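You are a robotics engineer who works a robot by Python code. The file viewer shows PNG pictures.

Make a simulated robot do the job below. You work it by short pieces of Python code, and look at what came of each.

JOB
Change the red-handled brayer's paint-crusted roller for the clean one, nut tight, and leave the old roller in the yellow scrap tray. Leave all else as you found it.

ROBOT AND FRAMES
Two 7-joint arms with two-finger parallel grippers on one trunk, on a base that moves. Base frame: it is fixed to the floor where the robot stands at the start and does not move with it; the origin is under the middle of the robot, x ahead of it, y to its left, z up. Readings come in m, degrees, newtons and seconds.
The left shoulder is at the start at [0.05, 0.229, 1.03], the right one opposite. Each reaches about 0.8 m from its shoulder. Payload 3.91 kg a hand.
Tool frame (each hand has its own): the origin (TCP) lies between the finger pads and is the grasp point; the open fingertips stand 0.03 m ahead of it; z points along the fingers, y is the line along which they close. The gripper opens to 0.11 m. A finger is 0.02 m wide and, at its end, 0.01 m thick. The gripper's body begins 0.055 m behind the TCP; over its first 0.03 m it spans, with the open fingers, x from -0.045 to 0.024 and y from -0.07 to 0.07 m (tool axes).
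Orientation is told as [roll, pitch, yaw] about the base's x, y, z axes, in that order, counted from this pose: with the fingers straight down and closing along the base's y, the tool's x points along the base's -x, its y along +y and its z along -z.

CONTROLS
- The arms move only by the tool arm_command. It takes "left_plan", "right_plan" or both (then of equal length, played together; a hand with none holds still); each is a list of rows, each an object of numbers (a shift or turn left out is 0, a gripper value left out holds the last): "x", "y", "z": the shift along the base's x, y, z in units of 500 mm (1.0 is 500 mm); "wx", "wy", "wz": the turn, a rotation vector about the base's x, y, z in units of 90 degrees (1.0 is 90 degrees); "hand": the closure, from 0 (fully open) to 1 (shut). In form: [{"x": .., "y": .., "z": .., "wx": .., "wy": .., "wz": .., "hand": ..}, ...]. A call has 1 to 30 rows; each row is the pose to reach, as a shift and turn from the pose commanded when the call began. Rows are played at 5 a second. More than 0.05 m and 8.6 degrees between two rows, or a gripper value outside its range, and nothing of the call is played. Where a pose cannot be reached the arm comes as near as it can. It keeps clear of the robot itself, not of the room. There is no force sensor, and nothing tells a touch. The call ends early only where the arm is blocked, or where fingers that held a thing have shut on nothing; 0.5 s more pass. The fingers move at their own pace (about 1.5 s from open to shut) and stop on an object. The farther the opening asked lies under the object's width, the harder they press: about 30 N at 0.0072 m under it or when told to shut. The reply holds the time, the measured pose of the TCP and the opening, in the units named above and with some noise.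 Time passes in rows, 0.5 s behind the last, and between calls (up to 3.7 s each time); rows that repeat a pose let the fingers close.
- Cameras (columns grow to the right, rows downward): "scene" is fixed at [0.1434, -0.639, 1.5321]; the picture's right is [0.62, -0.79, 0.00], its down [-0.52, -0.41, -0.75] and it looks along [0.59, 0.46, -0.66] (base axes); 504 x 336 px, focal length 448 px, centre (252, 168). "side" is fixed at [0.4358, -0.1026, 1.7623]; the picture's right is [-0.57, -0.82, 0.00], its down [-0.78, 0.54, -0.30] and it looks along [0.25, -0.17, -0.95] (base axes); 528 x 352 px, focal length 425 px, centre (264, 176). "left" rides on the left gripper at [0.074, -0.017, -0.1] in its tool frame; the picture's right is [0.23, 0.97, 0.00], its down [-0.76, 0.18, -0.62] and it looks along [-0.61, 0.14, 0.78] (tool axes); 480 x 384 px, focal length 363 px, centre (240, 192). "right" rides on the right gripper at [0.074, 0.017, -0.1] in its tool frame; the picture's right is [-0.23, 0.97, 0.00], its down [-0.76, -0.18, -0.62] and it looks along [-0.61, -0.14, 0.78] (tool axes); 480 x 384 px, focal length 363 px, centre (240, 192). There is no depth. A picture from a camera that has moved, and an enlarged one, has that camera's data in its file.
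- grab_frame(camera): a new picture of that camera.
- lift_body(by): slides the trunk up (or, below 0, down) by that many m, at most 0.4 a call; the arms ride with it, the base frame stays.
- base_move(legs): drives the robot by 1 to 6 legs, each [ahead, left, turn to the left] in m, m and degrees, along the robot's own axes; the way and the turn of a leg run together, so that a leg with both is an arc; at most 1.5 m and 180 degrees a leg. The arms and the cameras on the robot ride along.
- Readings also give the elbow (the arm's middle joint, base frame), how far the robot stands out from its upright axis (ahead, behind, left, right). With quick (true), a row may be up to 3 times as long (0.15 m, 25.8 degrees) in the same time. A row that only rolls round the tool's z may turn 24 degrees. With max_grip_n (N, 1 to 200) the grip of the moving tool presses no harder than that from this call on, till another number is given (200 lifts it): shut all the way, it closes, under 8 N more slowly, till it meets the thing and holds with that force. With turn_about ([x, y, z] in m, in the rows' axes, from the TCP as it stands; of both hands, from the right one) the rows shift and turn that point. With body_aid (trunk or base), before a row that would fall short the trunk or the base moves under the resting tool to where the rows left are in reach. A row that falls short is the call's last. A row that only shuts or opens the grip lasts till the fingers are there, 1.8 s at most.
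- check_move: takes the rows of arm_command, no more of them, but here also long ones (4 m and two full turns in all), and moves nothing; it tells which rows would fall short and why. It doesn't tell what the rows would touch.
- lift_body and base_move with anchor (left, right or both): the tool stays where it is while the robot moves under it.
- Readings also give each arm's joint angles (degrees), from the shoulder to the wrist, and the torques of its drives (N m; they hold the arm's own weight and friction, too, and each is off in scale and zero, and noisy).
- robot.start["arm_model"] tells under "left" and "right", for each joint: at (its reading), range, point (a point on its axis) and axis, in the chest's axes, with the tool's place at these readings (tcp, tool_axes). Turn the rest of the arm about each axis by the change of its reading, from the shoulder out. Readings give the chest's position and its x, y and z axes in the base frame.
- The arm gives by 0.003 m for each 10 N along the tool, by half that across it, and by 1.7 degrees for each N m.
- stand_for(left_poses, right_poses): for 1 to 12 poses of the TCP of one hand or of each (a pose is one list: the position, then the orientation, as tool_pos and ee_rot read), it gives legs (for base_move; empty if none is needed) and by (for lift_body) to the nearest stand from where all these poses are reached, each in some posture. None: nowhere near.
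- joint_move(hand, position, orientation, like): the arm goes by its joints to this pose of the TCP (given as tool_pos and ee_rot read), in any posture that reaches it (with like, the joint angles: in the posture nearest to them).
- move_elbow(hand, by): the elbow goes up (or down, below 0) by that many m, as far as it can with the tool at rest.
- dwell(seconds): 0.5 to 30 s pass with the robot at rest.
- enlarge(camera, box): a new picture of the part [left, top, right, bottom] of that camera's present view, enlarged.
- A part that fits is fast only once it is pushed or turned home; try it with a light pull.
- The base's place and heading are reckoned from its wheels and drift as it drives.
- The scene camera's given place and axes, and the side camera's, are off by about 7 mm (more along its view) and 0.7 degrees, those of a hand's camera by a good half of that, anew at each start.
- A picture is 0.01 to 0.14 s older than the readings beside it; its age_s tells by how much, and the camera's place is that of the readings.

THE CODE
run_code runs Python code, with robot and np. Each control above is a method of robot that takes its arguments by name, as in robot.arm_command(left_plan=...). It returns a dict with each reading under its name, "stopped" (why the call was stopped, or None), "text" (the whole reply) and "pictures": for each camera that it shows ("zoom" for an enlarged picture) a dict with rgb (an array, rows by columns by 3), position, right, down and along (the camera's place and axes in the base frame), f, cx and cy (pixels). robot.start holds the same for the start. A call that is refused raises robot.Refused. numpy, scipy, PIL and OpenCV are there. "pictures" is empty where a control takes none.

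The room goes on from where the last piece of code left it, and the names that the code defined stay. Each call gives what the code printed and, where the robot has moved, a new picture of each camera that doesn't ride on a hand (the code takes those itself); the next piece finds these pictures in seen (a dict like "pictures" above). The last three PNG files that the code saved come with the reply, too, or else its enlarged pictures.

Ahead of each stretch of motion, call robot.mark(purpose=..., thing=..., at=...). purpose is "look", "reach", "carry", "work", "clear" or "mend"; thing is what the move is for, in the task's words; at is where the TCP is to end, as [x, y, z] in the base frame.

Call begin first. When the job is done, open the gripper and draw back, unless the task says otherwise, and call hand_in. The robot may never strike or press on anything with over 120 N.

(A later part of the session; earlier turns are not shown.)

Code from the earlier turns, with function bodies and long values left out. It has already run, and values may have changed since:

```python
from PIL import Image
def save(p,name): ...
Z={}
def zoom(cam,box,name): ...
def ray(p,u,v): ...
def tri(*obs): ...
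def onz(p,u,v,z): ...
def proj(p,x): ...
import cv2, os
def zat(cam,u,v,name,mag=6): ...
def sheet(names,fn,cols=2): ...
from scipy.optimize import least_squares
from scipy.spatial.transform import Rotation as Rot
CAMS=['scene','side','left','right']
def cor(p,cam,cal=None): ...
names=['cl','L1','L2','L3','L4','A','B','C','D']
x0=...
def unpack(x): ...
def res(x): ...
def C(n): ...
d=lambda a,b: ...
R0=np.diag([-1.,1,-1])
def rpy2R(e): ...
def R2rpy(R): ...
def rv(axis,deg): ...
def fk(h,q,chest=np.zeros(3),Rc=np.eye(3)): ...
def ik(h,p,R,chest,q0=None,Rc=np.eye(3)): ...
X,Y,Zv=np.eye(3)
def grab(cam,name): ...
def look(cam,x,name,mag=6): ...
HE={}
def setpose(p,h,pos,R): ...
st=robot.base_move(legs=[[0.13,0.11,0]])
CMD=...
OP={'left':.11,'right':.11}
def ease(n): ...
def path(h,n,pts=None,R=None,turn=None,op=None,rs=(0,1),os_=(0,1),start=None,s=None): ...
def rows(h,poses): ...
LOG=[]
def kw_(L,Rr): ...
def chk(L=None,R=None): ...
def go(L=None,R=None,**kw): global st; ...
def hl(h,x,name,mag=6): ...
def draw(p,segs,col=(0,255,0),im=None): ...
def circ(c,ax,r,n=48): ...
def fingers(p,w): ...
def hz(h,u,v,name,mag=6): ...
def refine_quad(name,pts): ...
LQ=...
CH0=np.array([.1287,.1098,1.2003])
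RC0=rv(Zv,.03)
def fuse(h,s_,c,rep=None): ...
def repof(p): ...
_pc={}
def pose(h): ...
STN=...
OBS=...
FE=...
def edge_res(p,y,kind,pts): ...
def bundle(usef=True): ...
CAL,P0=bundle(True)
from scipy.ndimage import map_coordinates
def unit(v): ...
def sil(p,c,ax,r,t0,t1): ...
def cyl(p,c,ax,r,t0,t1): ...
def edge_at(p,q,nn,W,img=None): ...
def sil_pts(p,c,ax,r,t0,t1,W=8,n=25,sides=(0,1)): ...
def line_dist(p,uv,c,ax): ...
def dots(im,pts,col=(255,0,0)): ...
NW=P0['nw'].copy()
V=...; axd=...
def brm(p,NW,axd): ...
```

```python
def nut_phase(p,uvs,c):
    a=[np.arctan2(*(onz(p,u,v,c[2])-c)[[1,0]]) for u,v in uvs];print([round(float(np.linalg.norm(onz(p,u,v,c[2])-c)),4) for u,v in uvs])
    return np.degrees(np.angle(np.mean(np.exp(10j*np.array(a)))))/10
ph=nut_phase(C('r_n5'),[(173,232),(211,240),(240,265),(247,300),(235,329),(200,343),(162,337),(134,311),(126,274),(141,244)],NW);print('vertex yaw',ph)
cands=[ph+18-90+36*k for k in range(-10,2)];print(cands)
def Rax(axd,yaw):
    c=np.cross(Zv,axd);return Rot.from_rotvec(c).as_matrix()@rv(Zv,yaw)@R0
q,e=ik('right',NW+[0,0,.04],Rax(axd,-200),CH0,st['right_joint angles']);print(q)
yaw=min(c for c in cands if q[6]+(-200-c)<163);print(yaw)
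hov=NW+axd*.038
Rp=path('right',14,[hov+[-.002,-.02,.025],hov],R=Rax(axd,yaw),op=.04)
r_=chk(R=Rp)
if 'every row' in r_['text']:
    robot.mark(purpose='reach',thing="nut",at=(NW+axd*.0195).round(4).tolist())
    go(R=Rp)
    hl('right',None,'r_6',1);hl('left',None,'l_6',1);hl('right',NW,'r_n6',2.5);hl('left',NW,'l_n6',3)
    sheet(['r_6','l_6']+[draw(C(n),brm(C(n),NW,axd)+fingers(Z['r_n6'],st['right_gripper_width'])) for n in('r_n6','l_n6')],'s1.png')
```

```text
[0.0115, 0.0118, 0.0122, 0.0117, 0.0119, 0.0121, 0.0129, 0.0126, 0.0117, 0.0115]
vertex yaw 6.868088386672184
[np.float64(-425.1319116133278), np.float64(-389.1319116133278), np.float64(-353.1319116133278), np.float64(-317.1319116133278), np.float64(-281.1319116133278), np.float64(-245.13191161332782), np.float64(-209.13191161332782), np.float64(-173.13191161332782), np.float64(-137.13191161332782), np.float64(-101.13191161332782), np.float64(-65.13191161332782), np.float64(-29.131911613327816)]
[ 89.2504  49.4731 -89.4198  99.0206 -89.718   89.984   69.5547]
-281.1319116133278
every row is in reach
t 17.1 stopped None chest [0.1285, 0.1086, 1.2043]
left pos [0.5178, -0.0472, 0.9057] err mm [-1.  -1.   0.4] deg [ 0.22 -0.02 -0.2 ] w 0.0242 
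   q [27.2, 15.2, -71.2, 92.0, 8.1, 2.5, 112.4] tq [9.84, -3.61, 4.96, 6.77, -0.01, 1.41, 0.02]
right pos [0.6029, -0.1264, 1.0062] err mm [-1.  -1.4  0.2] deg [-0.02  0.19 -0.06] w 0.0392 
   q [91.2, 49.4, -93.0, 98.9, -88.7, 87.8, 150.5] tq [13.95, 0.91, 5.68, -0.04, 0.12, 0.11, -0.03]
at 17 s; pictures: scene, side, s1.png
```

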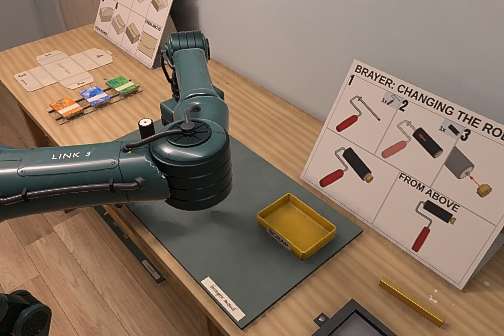

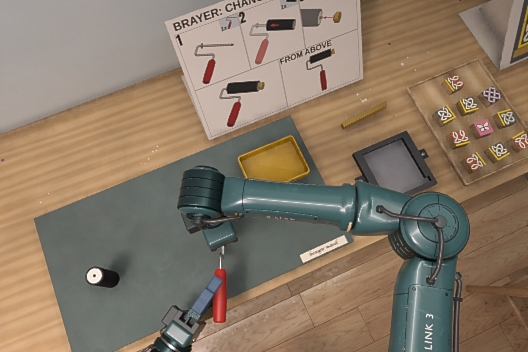

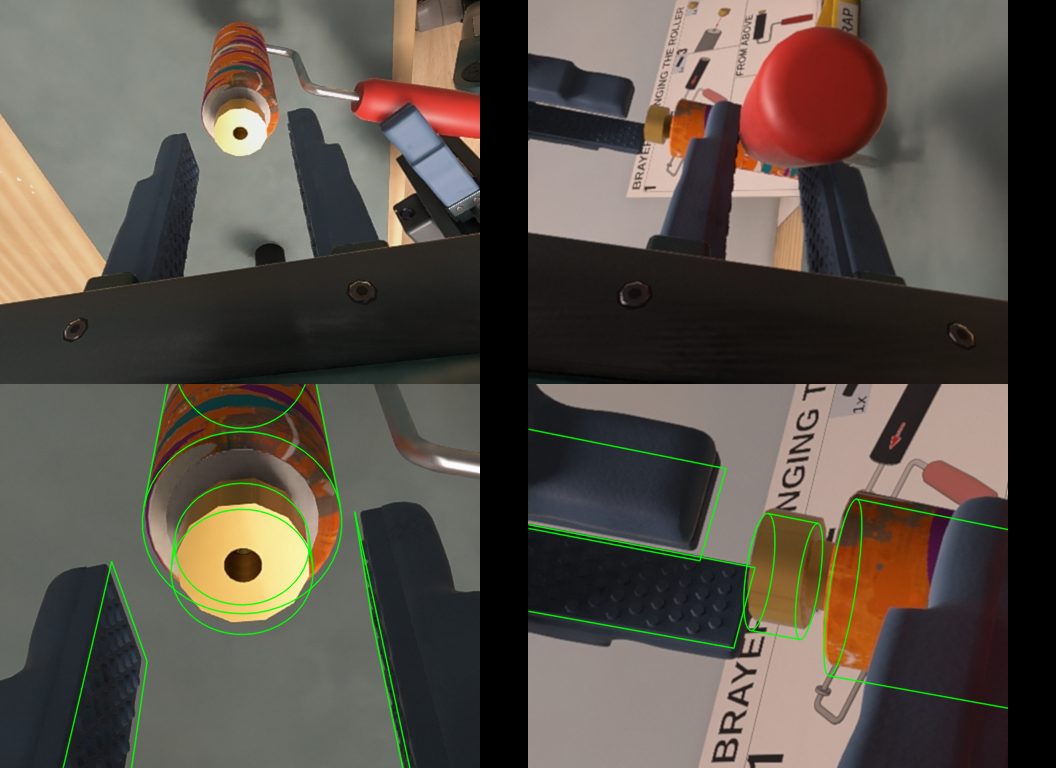

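```python
for s_,c in LOG: print(s_['trunk travel left (down, up)'],s_['chest position'])
for h in CMD: print(h,(pose(h)[0]-CMD[h][0])*1000,(fk(h,st[h+'_joint angles'],CH0,RC0)[0]-CMD[h][0])*1000)
print(tri((C('r_n6'),243,565-384),(C('r_n5'),186.5,671.7-384),(C('sd_n5'),780.3-528,97.7)))
o,R=pose('right');hl('right',NW,'r_n6z',6);hl('left',NW+[0,0,.002],'l_n6z',6)
Image.fromarray(cv2.resize(np.hstack([Z['r_n6z']['rgb'],Z['l_n6z']['rgb']]),None,fx=1.5,fy=1.5,interpolation=cv2.INTER_CUBIC)).save('a.png')
```

```text
[-0.42, 0.083] [0.1279, 0.1094, 1.2001]
[-0.42, 0.083] [0.128, 0.1093, 1.2001]
[-0.42, 0.083] [0.1278, 0.1106, 1.2019]
[-0.42, 0.083] [0.1285, 0.1086, 1.2043]
left [-0.6881 -0.5207 -1.728 ] [-0.6014 -0.3902 -3.3377]
right [-0.4791 -0.1092 -2.0463] [-0.2255  0.4142 -3.4349]
(array([ 0.6034, -0.1247,  0.9667]), [0.0009, 0.0008, 0.0004])
at 17 s; pictures: a.png
```

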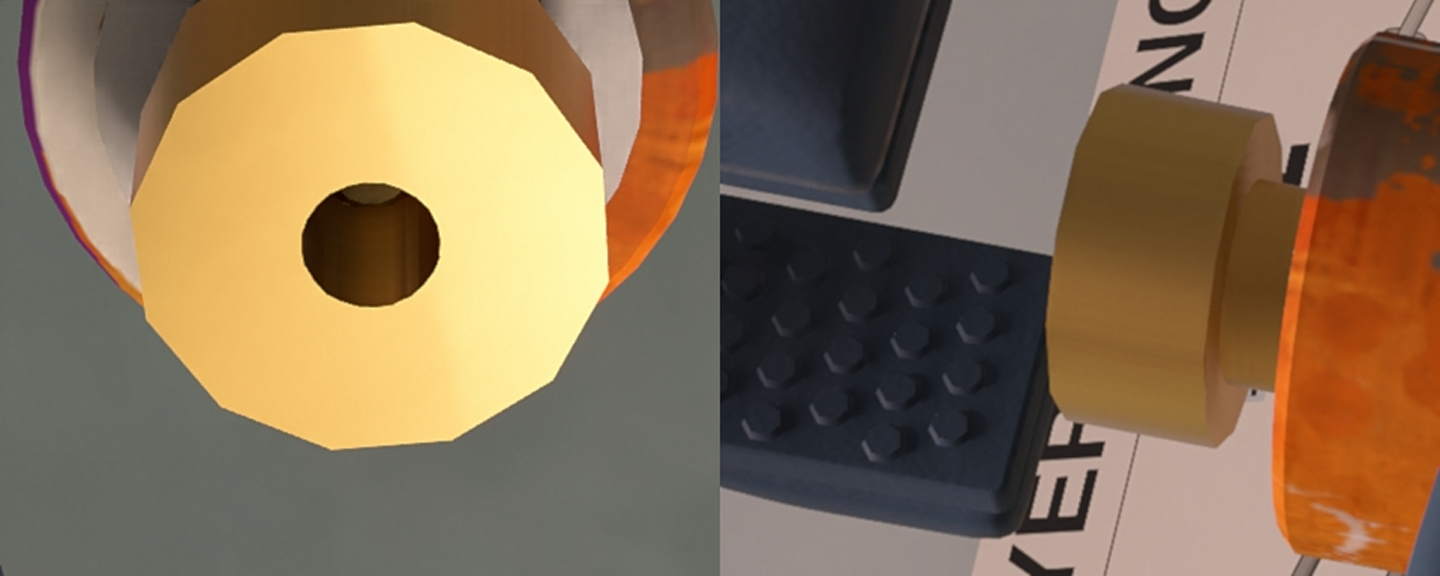

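```python
def chestz(s_,cc):
    v=[s_['chest position'][2]];w=[1.]
    for h in cc:
        a=fk(h,s_[h+'_joint angles'],CH0,RC0)[0][2]-CH0[2];v+=[cc[h][0][2]-a,s_[h+'_tool_pos'][2]-a];w+=[1.,1.]
    return np.average(v,weights=w)
def fuse(h,s_,cc,rep=None):
    ch=CH0.copy();ch[2]=chestz(s_,cc)
    a,b,_=fk(h,s_[h+'_joint angles'],ch,RC0)
    Ps=[a,np.array(s_[h+'_tool_pos']),cc[h][0]];w=[4,1.2,1.5];Rs=[b,rpy2R(s_[h+'_ee_rot'])];wr=[1,1]
    if rep is not None:
        Rr=Rot.from_matrix(rep[1]@HE[h][1].T).as_matrix();Ps.append(rep[0]-Rr@HE[h][0]);w.append(1.2);Rs.append(Rr);wr.append(1)
    return np.average(Ps,0,w),Rot.from_matrix(np.array(Rs)).mean(wr).as_matrix()
_pc={}
def pose(h):
    k=(h,len(LOG))
    if k not in _pc: _pc[k]=fuse(h,LOG[-1][0],CMD,repof(robot.grab_frame(camera=h)['pictures'][h]))
    return _pc[k][0].copy(),_pc[k][1].copy()
STN['r6']=['r_n6','r_n6z','r_6'];STN['l6']=['l_n6','l_n6z','l_6']
for k,i,h in(('r3',0,'right'),('r5',2,'right'),('l5',2,'left'),('r6',3,'right'),('l6',3,'left')):
    for n in STN[k]: setpose(Z[n],h,*fuse(h,LOG[i][0],LOG[i][1],Z[n]['rep']))
OBS+=[('nw','right','r_n6z',371/1.5,245.5/1.5)]
CAL,P0=bundle(True);NW=P0['nw'].copy()
vs=np.array([(283,33),(414,22),(533,74),(603,170),(609,283),(554,380),(453,440),(332,450),(221,407),(146,319),(131,206),(178,103)])/1.5
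def nutfit(name,vs,c0,r=None,z=None):
    p=C(name);o,R=p['tool'];ax=-R[:,2]
    def f(x):
        c=x[:3];out=[]
        for u,v in vs:
            a,d=ray(p,u,v);q=a+d*((c-a)@ax)/(d@ax)-c;an=np.arctan2(q[1],q[0])-x[3];an=(an+np.pi/12)%(np.pi/6)-np.pi/12
            out+=[np.linalg.norm(q)-x[4],an*x[4]]
        return np.r_[out,(x[4]-r)*30 if r else (x[2]-z)*30]*1000
    an=[np.arctan2(*(onz(p,u,v,c0[2])-c0)[[1,0]]) for u,v in vs];ph=np.angle(np.mean(np.exp(12j*np.array(an))))/12
    s=least_squares(f,np.r_[c0,ph,.012]);print('nut',s.x[:3],'vertex yaw %.1f r %.5f rms %.3f'%(np.degrees(s.x[3]),s.x[4],s.fun.std()),'in tool mm',(R.T@(s.x[:3]-o)*1000).round(2));return s.x
nf=nutfit('r_n6z',vs,NW,z=NW[2]);nutfit('r_n6z',vs,NW,r=.012)
print((pose('right')[0]-CMD['right'][0])*1000)
sheet([draw(C(n),brm(C(n),NW,axd)+fingers(Z['r_n6'],st['right_gripper_width'])) for n in('r_n6','l_n6','r_n6z','l_n6z')],'s1.png')
```

```text
cost 17.554488206199018 odo [-0.0005  0.0004 -0.0015]
{'scene': array([-0.0052, -0.0006, -0.0013,  0.007 , -0.0131,  0.0098]), 'side': array([ 0.0038,  0.0022,  0.0074, -0.    ,  0.0053, -0.0056]), 'left': array([-0.0005, -0.    ,  0.0054, -0.0023, -0.0037,  0.0072]), 'right': array([-0.0007, -0.0011,  0.0006,  0.0056,  0.0026, -0.0063])}
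{'cl': array([0.671 , 0.1232, 0.9083]), 'L1': array([ 0.4653, -0.2397,  0.8076]), 'L2': array([ 0.4831, -0.243 ,  0.8076]), 'L3': array([ 0.463 , -0.3512,  0.8076]), 'L4': array([ 0.4452, -0.3479,  0.8076]), 'A': array([0.8889, 0.2049, 0.8072]), 'B': array([ 0.772 , -0.4235,  0.8071]), 'C': array([ 0.4387, -0.3615,  0.807 ]), 'D': array([0.5554, 0.2667, 0.8072]), 'nut': array([ 0.6962, -0.1535,  0.8254]), 'nw': array([ 0.6034, -0.1246,  0.9678])}
sd right [0.317  0.4951 0.5297 1.3016 1.5333 1.7253] last pt [0.3377 0.4931 1.1394]
[array([-0.18, -0.12]), array([-0.17, -0.37]), array([-0.  ,  0.12]), array([ 0.13, -0.04]), array([0.29, 0.32]), array([-0.03, -0.39])]
nut [ 0.6031 -0.125   0.9678] vertex yaw -3.6 r 0.01156 rms 0.043 in tool mm [ 0.25 -0.21 38.07]
nut [ 0.6042 -0.1223  0.9626] vertex yaw -3.6 r 0.01200 rms 0.044 in tool mm [-2.59 -0.86 43.32]
[-0.4488 -0.1023 -0.074 ]
at 17 s; pictures: s1.png
```

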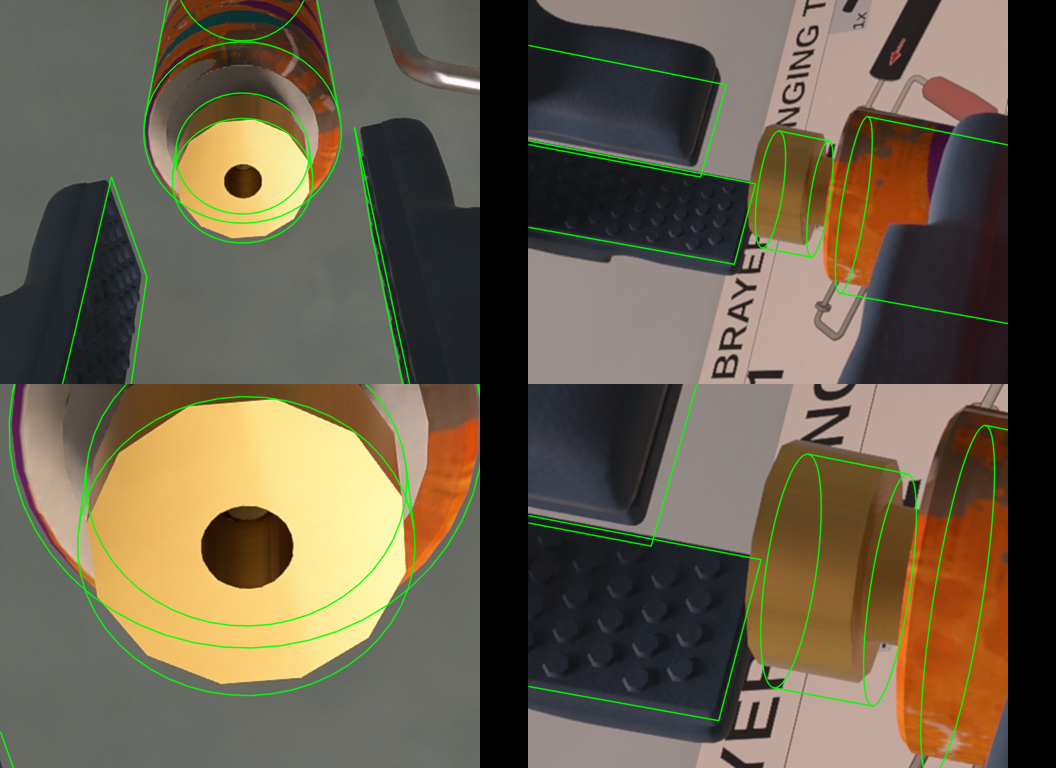

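```python
RN=.01156
yaw=-288.6
pn=CMD['right'][0]-axd*.0185+CMD['right'][1]@[.0002,-.0002,0]
robot.mark(purpose='reach',thing="nut",at=pn.round(4).tolist())
Rp=path('right',3,[pn],R=Rax(axd,yaw));Rp+=[(pn,Rax(axd,yaw),0.)]
go(R=Rp)
def views(k,extra=()):
    hl('right',NW,'r_n%s'%k,4);hl('left',NW+[0,0,-.004],'l_n%s'%k,4);hl('right',None,'r_%s'%k,1);hl('left',None,'l_%s'%k,1)
    return ['r_n%s'%k,'l_n%s'%k]
a_=views(7)
def twist(d,pitch=0.,step=22,start=None,soft=True,shift=None):
    p0,y0,o0=(CMD['right'][0],yaw,OP['right']) if start is None else start
    n=int(np.ceil(abs(d)/step))
    while True:
        s=ease(n) if soft else np.arange(1,n+1)/n
        if np.diff(np.r_[0,s]).max()*abs(d)<=step+1e-6: break
        n+=1
    return [(p0+axd*pitch*d*t/360+(0 if shift is None else np.array(shift)*t),Rax(axd,y0+d*t),o0) for t in s]
if abs(st['right_gripper_width']-.021)<.003:
    robot.mark(purpose='work',thing="nut",at=(pn+axd*.0004).round(4).tolist())
    go(R=twist(110,.00125,step=18));yaw+=110
    a_+=views(8)
sheet(a_,'s1.png');sheet(['r_7','l_7','r_8','l_8'],'s2.png')
```

```text
t 18.7 stopped None chest [0.1285, 0.1087, 1.2043]
left pos [0.518, -0.0471, 0.9058] err mm [-0.8 -0.9  0.5] deg [ 0.13 -0.06 -0.3 ] w 0.0242 
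   q [27.2, 15.2, -71.2, 92.0, 8.1, 2.5, 112.4] tq [9.47, -3.83, 4.79, 6.88, -0.04, 1.43, 0.03]
right pos [0.6036, -0.1268, 0.9876] err mm [-0.2 -1.8  0.1] deg [0.07 0.12 0.  ] w 0.0215 
   q [89.3, 49.5, -93.6, 98.8, -90.2, 85.8, 157.8] tq [14.15, 0.47, 5.6, 0.03, 0.12, 0.07, 0.01]
t 20.9 stopped None chest [0.1292, 0.1109, 1.1999]
left pos [0.5177, -0.0469, 0.9056] err mm [-1.1 -0.7  0.3] deg [ 0.09  0.04 -0.2 ] w 0.0242 
   q [27.6, 15.4, -71.3, 92.6, 8.3, 2.1, 112.6] tq [9.45, -4.15, 5.82, 6.48, -0.07, 1.23, 0.04]
right pos [0.6037, -0.1263, 0.9877] err mm [-0.1 -1.3 -0.1] deg [ 0.13 -0.3  -0.2 ] w 0.0215 
   q [89.5, 49.7, -93.2, 99.3, -90.3, 86.1, 48.3] tq [12.8, 0.09, 5.33, 0.16, 0.35, 0.28, -0.03]
at 21 s; pictures: scene, side, s1.png, s2.png
```

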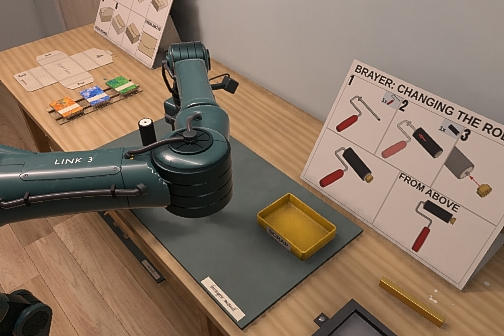

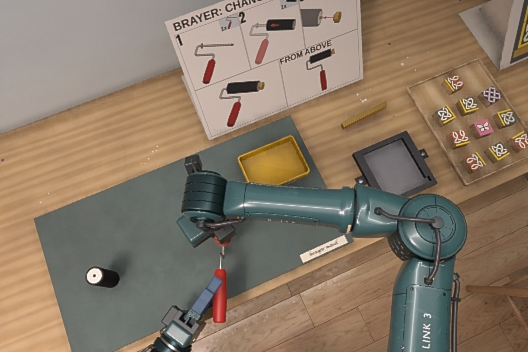

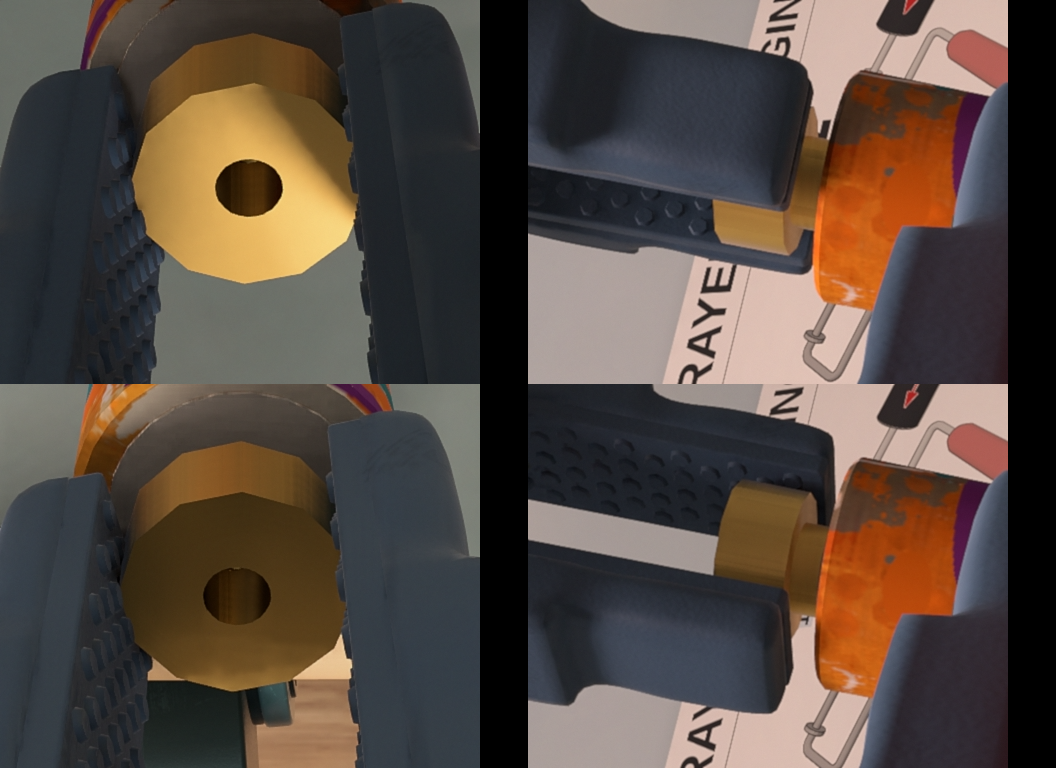

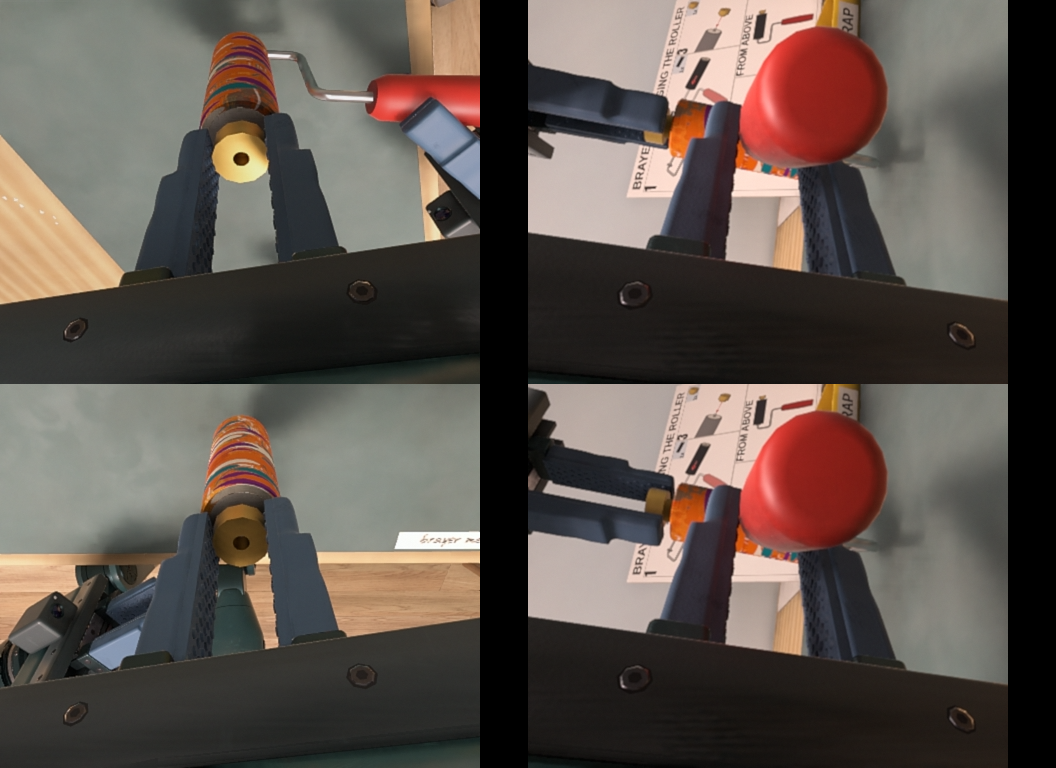

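```python
def fixv(k):
    hz('left',135,126,'l_z%s'%k,6);hz('right',241,147,'r_z%s'%k,4.8);return ['l_z%s'%k,'r_z%s'%k]
a_=fixv(8)
robot.mark(purpose='work',thing="nut",at=(CMD['right'][0]+axd*.0007).round(4).tolist())
go(R=twist(213,.00125));yaw+=213;TURN=323
a_+=fixv(9);sheet(a_,'s1.png')
```

```text
t 23.7 stopped None chest [0.1276, 0.1088, 1.2012]
left pos [0.5176, -0.047, 0.9059] err mm [-1.2 -0.8  0.6] deg [ 0.04 -0.09  0.1 ] w 0.0242 
   q [26.9, 15.2, -70.8, 92.6, 8.0, 2.0, 112.2] tq [9.2, -2.95, 4.25, 6.7, -0.17, 1.38, -0.12]
right pos [0.6025, -0.1264, 0.9894] err mm [-1.4 -1.4  0.8] deg [ 0.18 -0.01  0.2 ] w 0.0215 
   q [89.0, 49.6, -92.5, 99.0, -90.3, 86.6, -165.2] tq [14.93, 1.17, 5.89, -0.13, -0.01, 0.05, 0.06]
at 24 s; pictures: scene, side, s1.png
```

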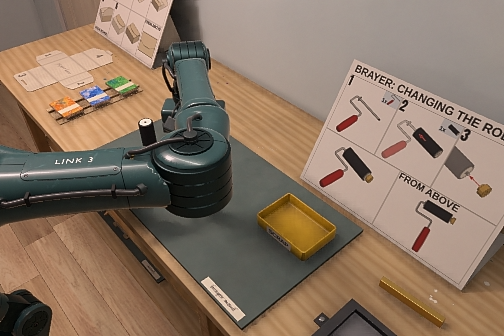

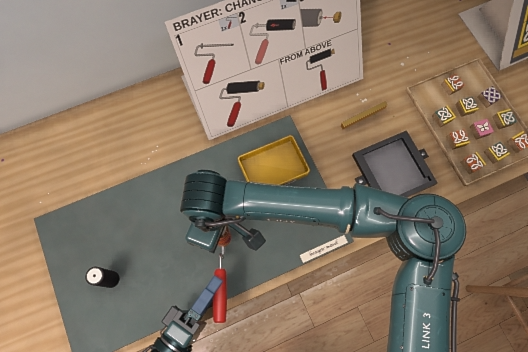

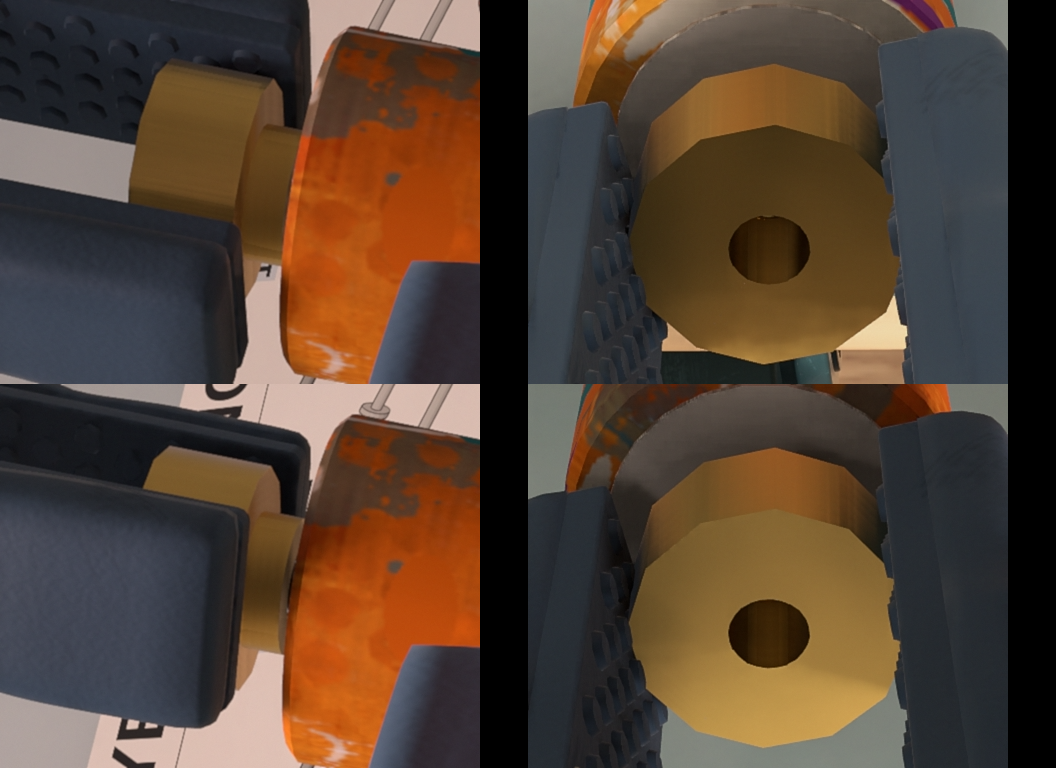

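```python
p=C('r_n6z');o,d=ray(p,370/1.5,204.5/1.5)
for z in(.005,.007,.008,.009,.010,.011): print(z,np.linalg.norm((onz(p,370/1.5,204.5/1.5,nf[2]-z)-nf[:3]+axd*z)[:2]).round(5))
print('hole r',np.linalg.norm(onz(p,302/1.5,245/1.5,nf[2])-onz(p,440/1.5,245/1.5,nf[2]))/2)
def stroke(sign,pitch=.001,amount=330,back=330,k=None,shift=None,**kw):
    global yaw,TURN
    p0=CMD['right'][0]
    robot.mark(purpose='work',thing="nut",at=(p0+axd*pitch*sign*amount/360).round(4).tolist())
    Rp=[(p0,Rax(axd,yaw),.031)]+twist(-sign*back,0,step=23.5,start=(p0,yaw,.031),shift=shift);yaw-=sign*back
    Rp+=[(Rp[-1][0],Rp[-1][1],0.)]
    go(R=Rp,**kw)
    assert not st['stopped'] and abs(st['right_gripper_width']-.0218)<.0015
    go(R=twist(sign*amount,pitch,step=23.5));yaw+=sign*amount;TURN+=sign*amount
    assert not st['stopped']
stroke(1)
sheet(['l_z9','r_z9']+fixv(10),'s1.png')
```

```text
0.005 0.00051
0.007 0.00159
0.008 0.00213
0.009 0.00267
0.01 0.0032
0.011 0.00374
hole r 0.003268507576352114
t 28.2 stopped None chest [0.1295, 0.1108, 1.2011]
left pos [0.5178, -0.0469, 0.9056] err mm [-1.  -0.7  0.3] deg [ 0.3 -0.2  0. ] w 0.0242 
   q [27.2, 15.3, -70.9, 92.7, 8.0, 1.9, 112.3] tq [8.71, -4.07, 4.95, 6.94, -0.11, 1.4, -0.03]
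right pos [0.6029, -0.1264, 0.9899] err mm [-1.  -1.4  1.3] deg [-0.08  0.03 -0.2 ] w 0.0214 
   q [90.3, 49.4, -94.1, 99.0, -89.6, 86.0, 165.3] tq [13.98, 0.89, 5.67, -0.51, -0.1, 0.07, -0.03]
t 31.8 stopped None chest [0.1294, 0.1108, 1.201]
left pos [0.5173, -0.0467, 0.9053] err mm [-1.5 -0.5  0. ] deg [ 0.04 -0.09  0.  ] w 0.0242 
   q [27.1, 15.2, -70.8, 92.7, 8.1, 1.9, 112.3] tq [9.53, -3.96, 4.39, 6.81, -0.04, 1.41, -0.07]
right pos [0.6043, -0.1265, 0.9896] err mm [ 0.4 -1.5  0.1] deg [ 0.26  0.05 -0.3 ] w 0.0218 
   q [89.9, 49.5, -93.5, 98.9, -89.6, 86.3, -165.0] tq [13.3, 0.92, 5.71, -0.25, 0.11, 0.08, -0.02]
at 32 s; pictures: scene, side, s1.png
```

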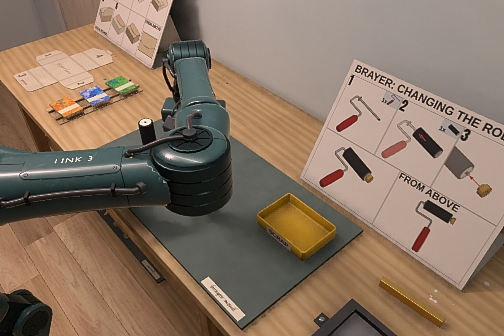

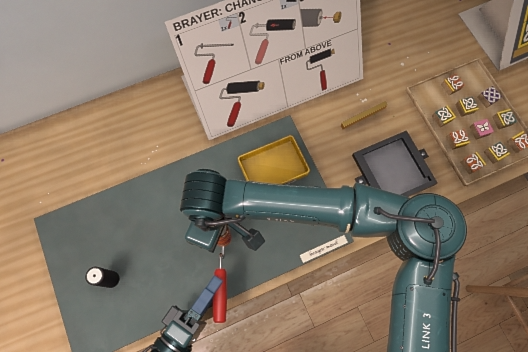

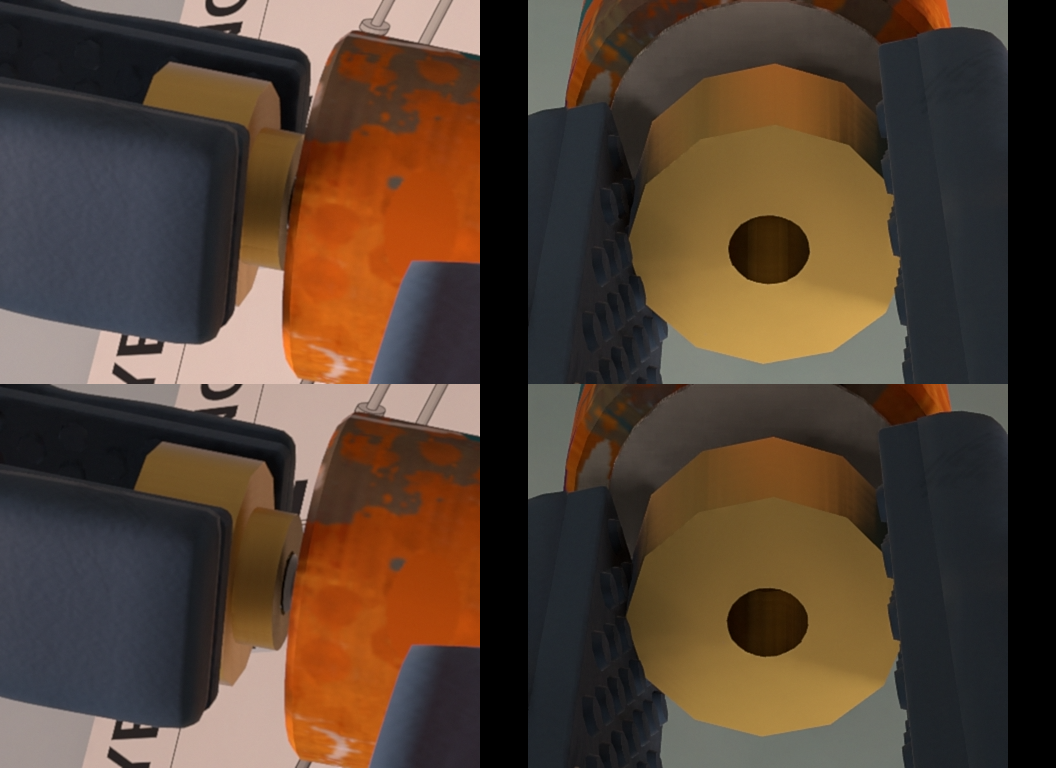

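```python
stroke(1,pitch=.0022,shift=-axd*.0005)
sheet(['l_z10','r_z10']+fixv(11),'s1.png')
```

```text
t 36.7 stopped None chest [0.1294, 0.1107, 1.2013]
left pos [0.5174, -0.0468, 0.9053] err mm [-1.4 -0.6  0. ] deg [ 0.17 -0.15  0.  ] w 0.0242 
   q [27.1, 15.2, -70.9, 92.6, 8.1, 1.9, 112.3] tq [8.9, -4.11, 5.06, 7.0, -0.09, 1.45, -0.08]
right pos [0.6039, -0.1255, 0.9901] err mm [ 0.  -0.5  1.1] deg [-0.09  0.25 -0.1 ] w 0.0217 
   q [89.8, 49.3, -93.5, 98.7, -89.8, 86.5, 165.0] tq [14.06, 0.61, 5.7, -0.5, 0.01, 0.08, -0.03]
t 40.4 stopped None chest [0.128, 0.1108, 1.2018]
left pos [0.5188, -0.0464, 0.9061] err mm [ 0.  -0.2  0.8] deg [-0.2 -0.3 -0. ] w 0.0242 
   q [26.8, 15.0, -70.8, 92.1, 8.5, 2.7, 111.5] tq [7.99, -3.59, 4.39, 5.96, -0.1, 0.81, 0.0]
right pos [0.6032, -0.1254, 0.9922] err mm [-0.7 -0.4  1.2] deg [0.04 0.02 0.1 ] w 0.0212 
   q [89.0, 49.5, -92.5, 98.9, -90.3, 86.8, -165.1] tq [14.54, 1.12, 6.38, -0.05, 0.01, 0.09, -0.03]
at 40 s; pictures: scene, side, s1.png
```

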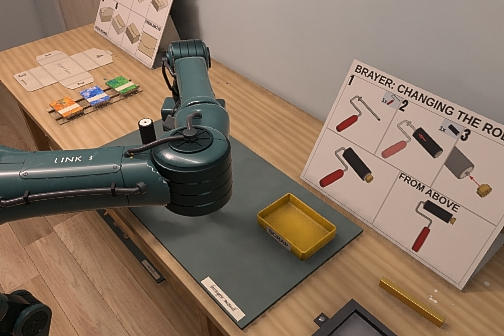

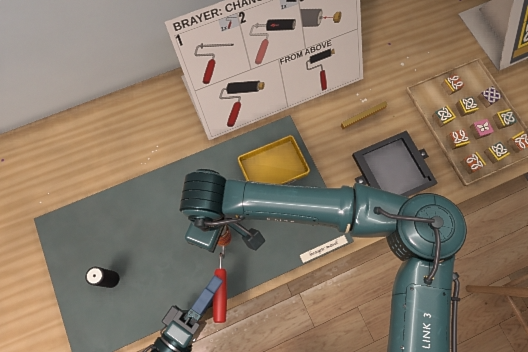

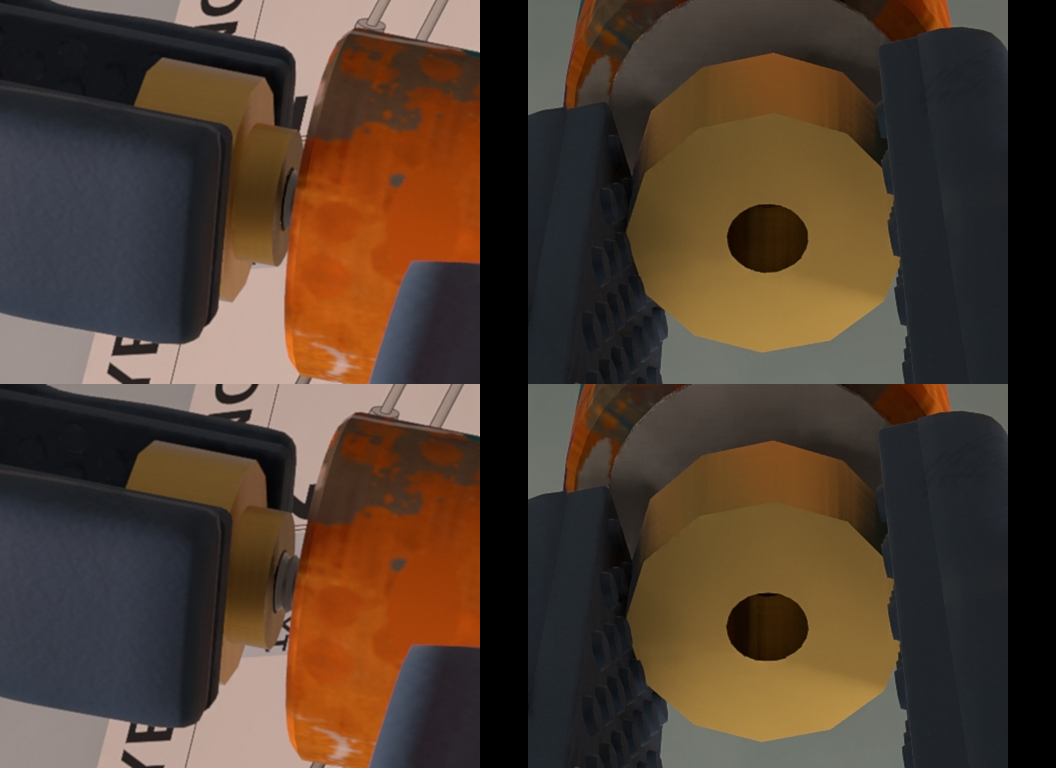

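```python
stroke(1,pitch=.0022,shift=-axd*.0011)
sheet(['l_z11','r_z11']+fixv(12),'s1.png')
```

```text
t 44.9 stopped None chest [0.1284, 0.1092, 1.2011]
left pos [0.5176, -0.0473, 0.9057] err mm [-1.2 -1.1  0.4] deg [ 0.17 -0.15  0.  ] w 0.0242 
   q [26.9, 15.1, -70.8, 92.3, 5.8, 2.2, 114.4] tq [8.81, -4.0, 4.81, 6.95, -0.09, 1.44, -0.02]
right pos [0.6034, -0.1253, 0.9918] err mm [-0.5 -0.3  1.9] deg [-0.04 -0.1  -0.2 ] w 0.0217 
   q [90.2, 49.4, -94.0, 98.9, -89.7, 86.1, 165.2] tq [13.47, 0.74, 5.59, -0.18, 0.1, 0.1, -0.04]
t 48.6 stopped None chest [0.1281, 0.1095, 1.1998]
left pos [0.5175, -0.0472, 0.9056] err mm [-1.3 -1.   0.3] deg [-0.11 -0.26 -0.2 ] w 0.0242 
   q [27.1, 15.2, -70.8, 92.5, 5.3, 2.4, 114.9] tq [9.19, -4.25, 5.13, 6.28, -0.11, 1.44, -0.03]
right pos [0.6024, -0.1253, 0.9929] err mm [-1.5 -0.3  1. ] deg [ 0.15 -0.15  0.1 ] w 0.0213 
   q [89.3, 49.6, -92.4, 99.1, -90.1, 86.9, -165.0] tq [13.96, 0.78, 5.0, 0.01, -0.04, 0.36, -0.03]
at 49 s; pictures: scene, side, s1.png
```

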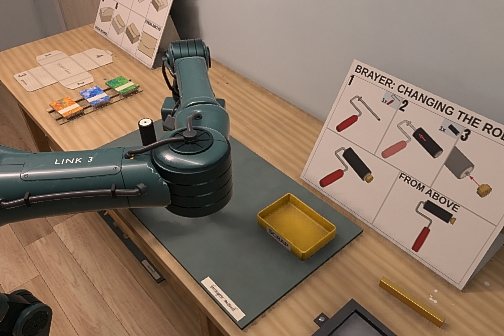

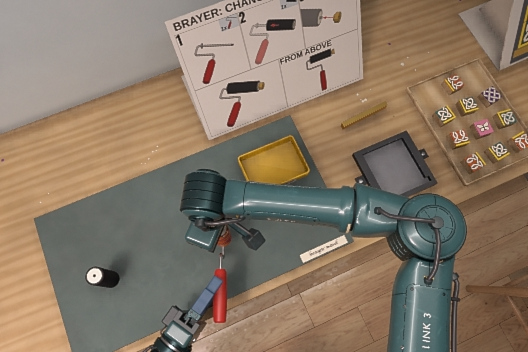

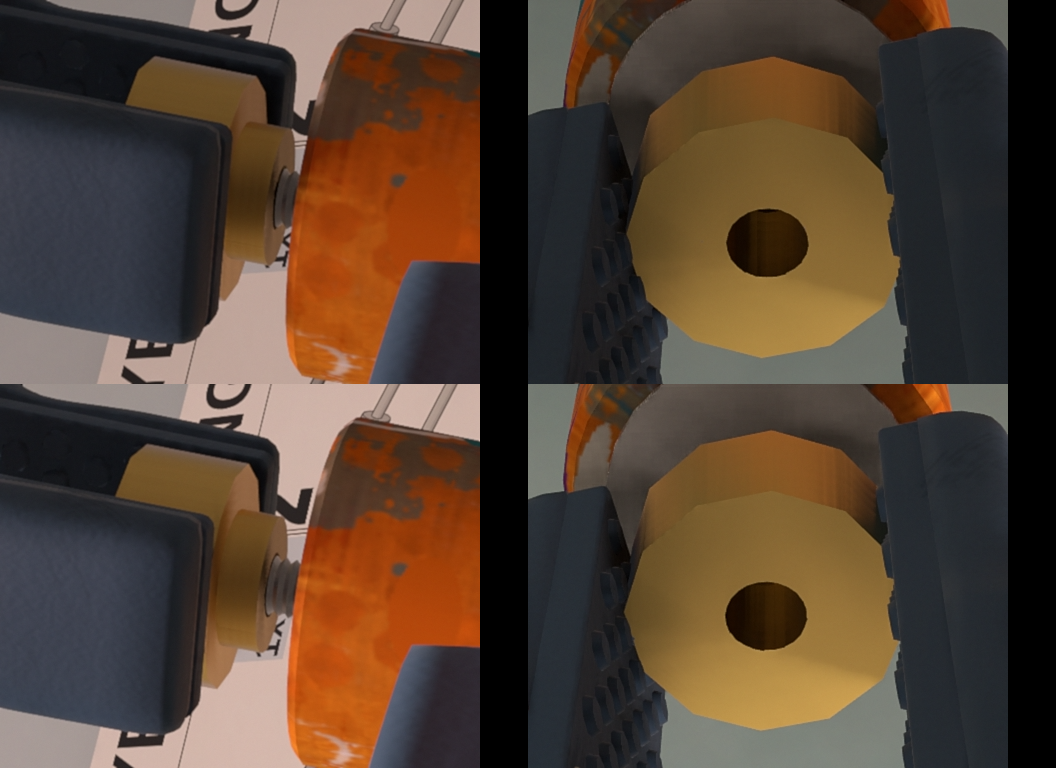

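```python
def match(a,b,box,sr=30):
    l,t,r,bm=box;A=Z[a]['rgb'][t:bm,l:r];l2,t2=max(l-sr,0),max(t-sr,0);B=Z[b]['rgb'][t2:bm+sr,l2:r+sr]
    m=cv2.matchTemplate(B,A,cv2.TM_CCOEFF_NORMED);y,x=np.unravel_index(m.argmax(),m.shape)
    f=lambda p,q,r_:.5*(p-r_)/(p-2*q+r_)
    dx=f(*m[y,x-1:x+2]) if 0<x<m.shape[1]-1 else 0;dy=f(*m[y-1:y+2,x]) if 0<y<m.shape[0]-1 else 0
    return np.array([x+dx+l2-l,y+dy+t2-t,m.max()])
for b in ['l_z9','l_z10','l_z11','l_z12']:
    ro=match('l_z11',b,(330,60,440,200));nu=match('l_z11',b,(240,130,275,250));print(b,ro,nu,(nu-ro)[:2])
print(proj(C('l_z11'),NW+[0,0,.001])-proj(C('l_z11'),NW))
Image.fromarray(cv2.resize(np.hstack([Z[n]['rgb'][110:280,210:330] for n in['l_z9','l_z10','l_z11','l_z12']]),None,fx=3,fy=3,interpolation=cv2.INTER_CUBIC)).save('a.png')
```

```text
l_z9 [-3.0681  2.2634  0.986 ] [13.6665  6.2695  0.9041] [16.7347  4.0061]
l_z10 [-1.1424 -0.2777  0.9981] [7.6673 1.6223 0.9651] [8.8097 1.9001]
l_z11 [0.0176 0.005  1.    ] [-0.091   0.0099  1.    ] [-0.1086  0.0049]
l_z12 [0.9025 4.6582 0.9941] [-8.3653  2.5706  0.968 ] [-9.2678 -2.0876]
[-9.9202 -1.9104]
at 49 s; pictures: a.png
```

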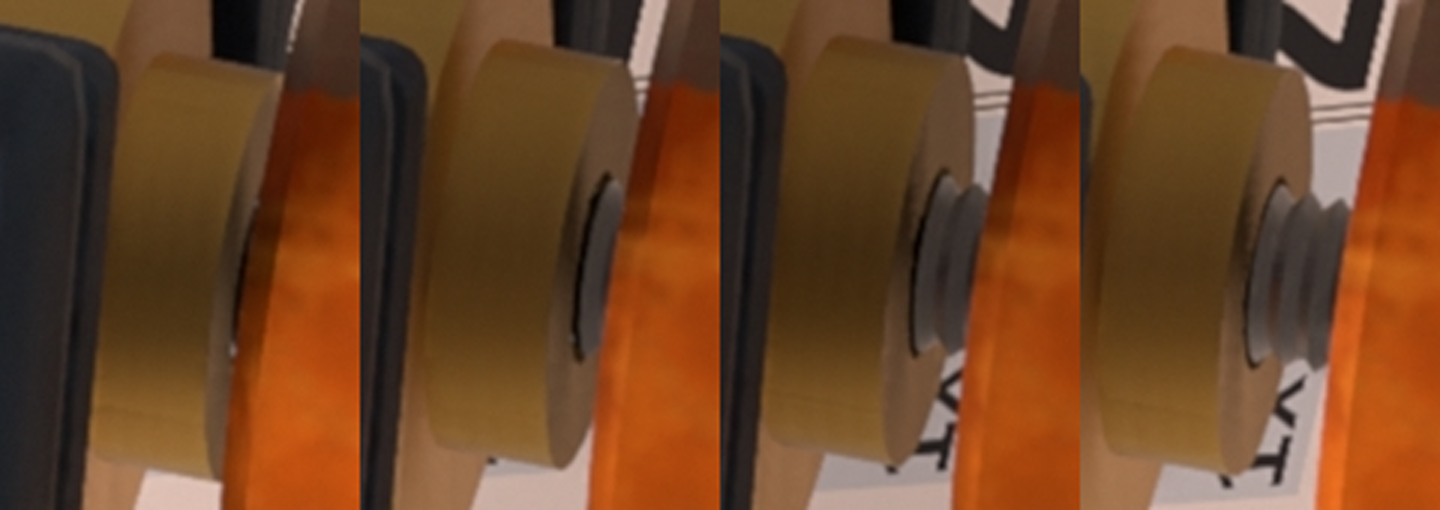

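```python
stroke(1,pitch=.0024,shift=-axd*.0017)
sheet(['l_z12','r_z12']+fixv(13),'s1.png')
ro=match('l_z12','l_z13',(330,60,440,200));nu=match('l_z12','l_z13',(232,132,267,252));print(ro,nu,(nu-ro)[:2])
```

```text
t 53.1 stopped None chest [0.1303, 0.1099, 1.2021]
left pos [0.5176, -0.0473, 0.9057] err mm [-1.2 -1.1  0.4] deg [ 0.04 -0.09 -0.1 ] w 0.0242 
   q [26.9, 15.1, -70.8, 92.1, 5.2, 2.4, 114.9] tq [9.07, -4.19, 5.1, 6.69, -0.04, 1.4, -0.04]
right pos [0.6033, -0.1256, 0.9905] err mm [-0.6 -0.6  0.3] deg [-0.12 -0.28 -0.1 ] w 0.0216 
   q [89.6, 49.6, -93.5, 99.1, -90.3, 86.1, 165.2] tq [13.68, 0.2, 5.48, -0.11, 0.12, 0.07, -0.03]
t 56.8 stopped None chest [0.129, 0.1083, 1.2039]
left pos [0.5177, -0.0473, 0.9058] err mm [-1.1 -1.1  0.5] deg [-0.02 -0.22 -0.1 ] w 0.0242 
   q [26.8, 15.1, -70.8, 92.0, 5.9, 2.6, 114.0] tq [8.71, -4.3, 4.79, 6.75, -0.12, 1.42, -0.03]
right pos [0.6031, -0.1259, 0.9923] err mm [-0.8 -0.8 -0.1] deg [-0.02  0.1   0.2 ] w 0.0212 
   q [88.3, 49.5, -91.4, 98.9, -90.7, 87.4, -165.2] tq [14.44, 0.23, 5.53, 0.0, 0.17, 0.09, -0.01]
[ 2.145  -5.801   0.9979] [-15.9656  -5.7856   0.9472] [-18.1106   0.0155]
at 57 s; pictures: scene, side, s1.png
```

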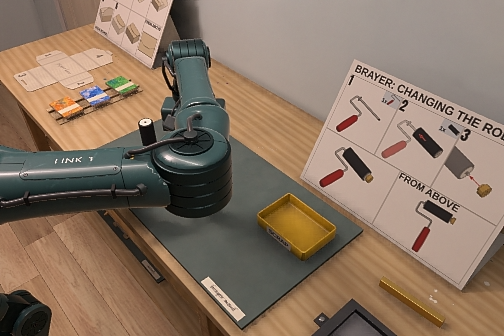

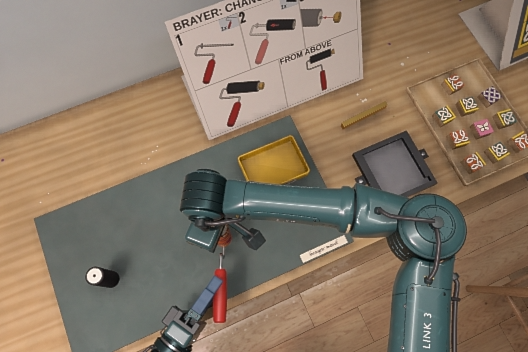

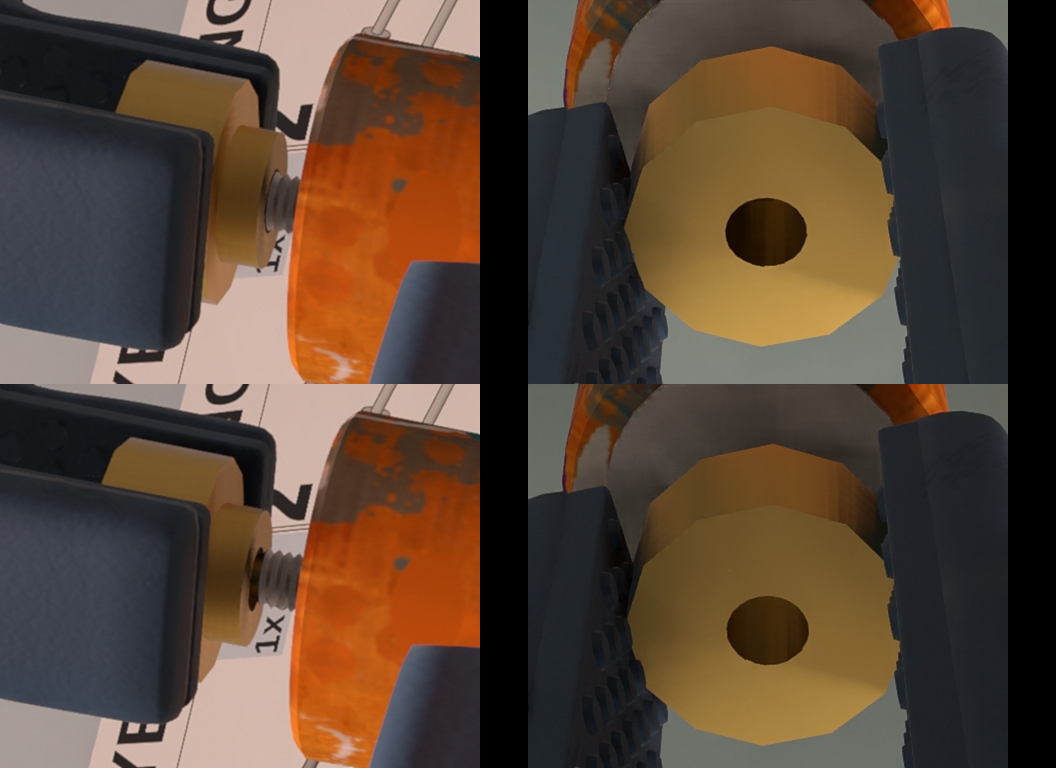

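```python
REFNUT=dict(cmd=CMD['right'][0].copy(),yaw=yaw,pose=pose('right'),lpose=pose('left'));print(REFNUT,TURN)
vs=np.array([(772,505),(846,524),(886,573),(893,697),(834,735),(764,745),(695,729),(645,690),(628,633),(645,569),(698,521)])-[528,384]
nutfit('r_z13',vs,NW+[0,0,.005],r=RN)
MAT=.8071
p0=CMD['right'][0];pND=np.array([.575,-.25,MAT+.0342]);yND=4.4
Rp=path('right',15,[p0+[0,-.003,.014],[.588,-.205,.99],pND+[0,0,.06],pND+[0,0,.005]],R=Rax(Zv,yND),rs=(.15,.8))
Rp+=[(pND+[0,0,.0015],Rax(Zv,yND),0.),(pND,Rax(Zv,yND),0.)]
r_=chk(R=Rp)
if 'every row' in r_['text']:
    robot.mark(purpose='carry',thing="nut",at=pND.round(4).tolist())
    go(R=Rp);yaw=yND
    a_=fixv(14);hl('right',None,'r_14',1);look('scene',pND-[0,0,.02],'sc_14');hl('left',None,'l_14',1)
    sheet(a_+['r_14','sc_14'],'s1.png')
```

```text
{'cmd': array([ 0.6039, -0.1251,  0.9924]), 'yaw': 34.39999999999998, 'pose': (array([ 0.6034, -0.1253,  0.9925]), array([[-0.8231, -0.5678, -0.0103],
       [-0.5679,  0.823 ,  0.0104],
       [ 0.0026,  0.0144, -0.9999]])), 'lpose': (array([ 0.5184, -0.0465,  0.9052]), array([[-0.9286,  0.0039,  0.3711],
       [-0.3711,  0.0002, -0.9286],
       [-0.0037, -1.    ,  0.0012]]))} 1643
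nut [ 0.6041 -0.1247  0.9725] vertex yaw -9.3 r 0.01156 rms 0.253 in tool mm [-0.98 -0.18 20.02]
every row is in reach
t 60.5 stopped None chest [0.1279, 0.1101, 1.1986]
left pos [0.5177, -0.0472, 0.9058] err mm [-1.1 -1.   0.5] deg [ 0.07 -0.19 -0.1 ] w 0.0242 
   q [27.1, 15.2, -70.8, 92.8, 7.0, 1.8, 113.3] tq [8.36, -3.68, 4.75, 6.65, -0.07, 1.3, 0.03]
right pos [0.5737, -0.2508, 0.8419] err mm [-1.3 -0.8  0.6] deg [ 0.01 -0.1   0.1 ] w 0.0212 
   q [75.4, 62.3, -101.3, 93.2, -98.9, 66.4, -151.2] tq [11.59, 2.85, 5.1, 0.8, 0.07, 0.0, 0.01]
at 61 s; pictures: scene, side, s1.png
```

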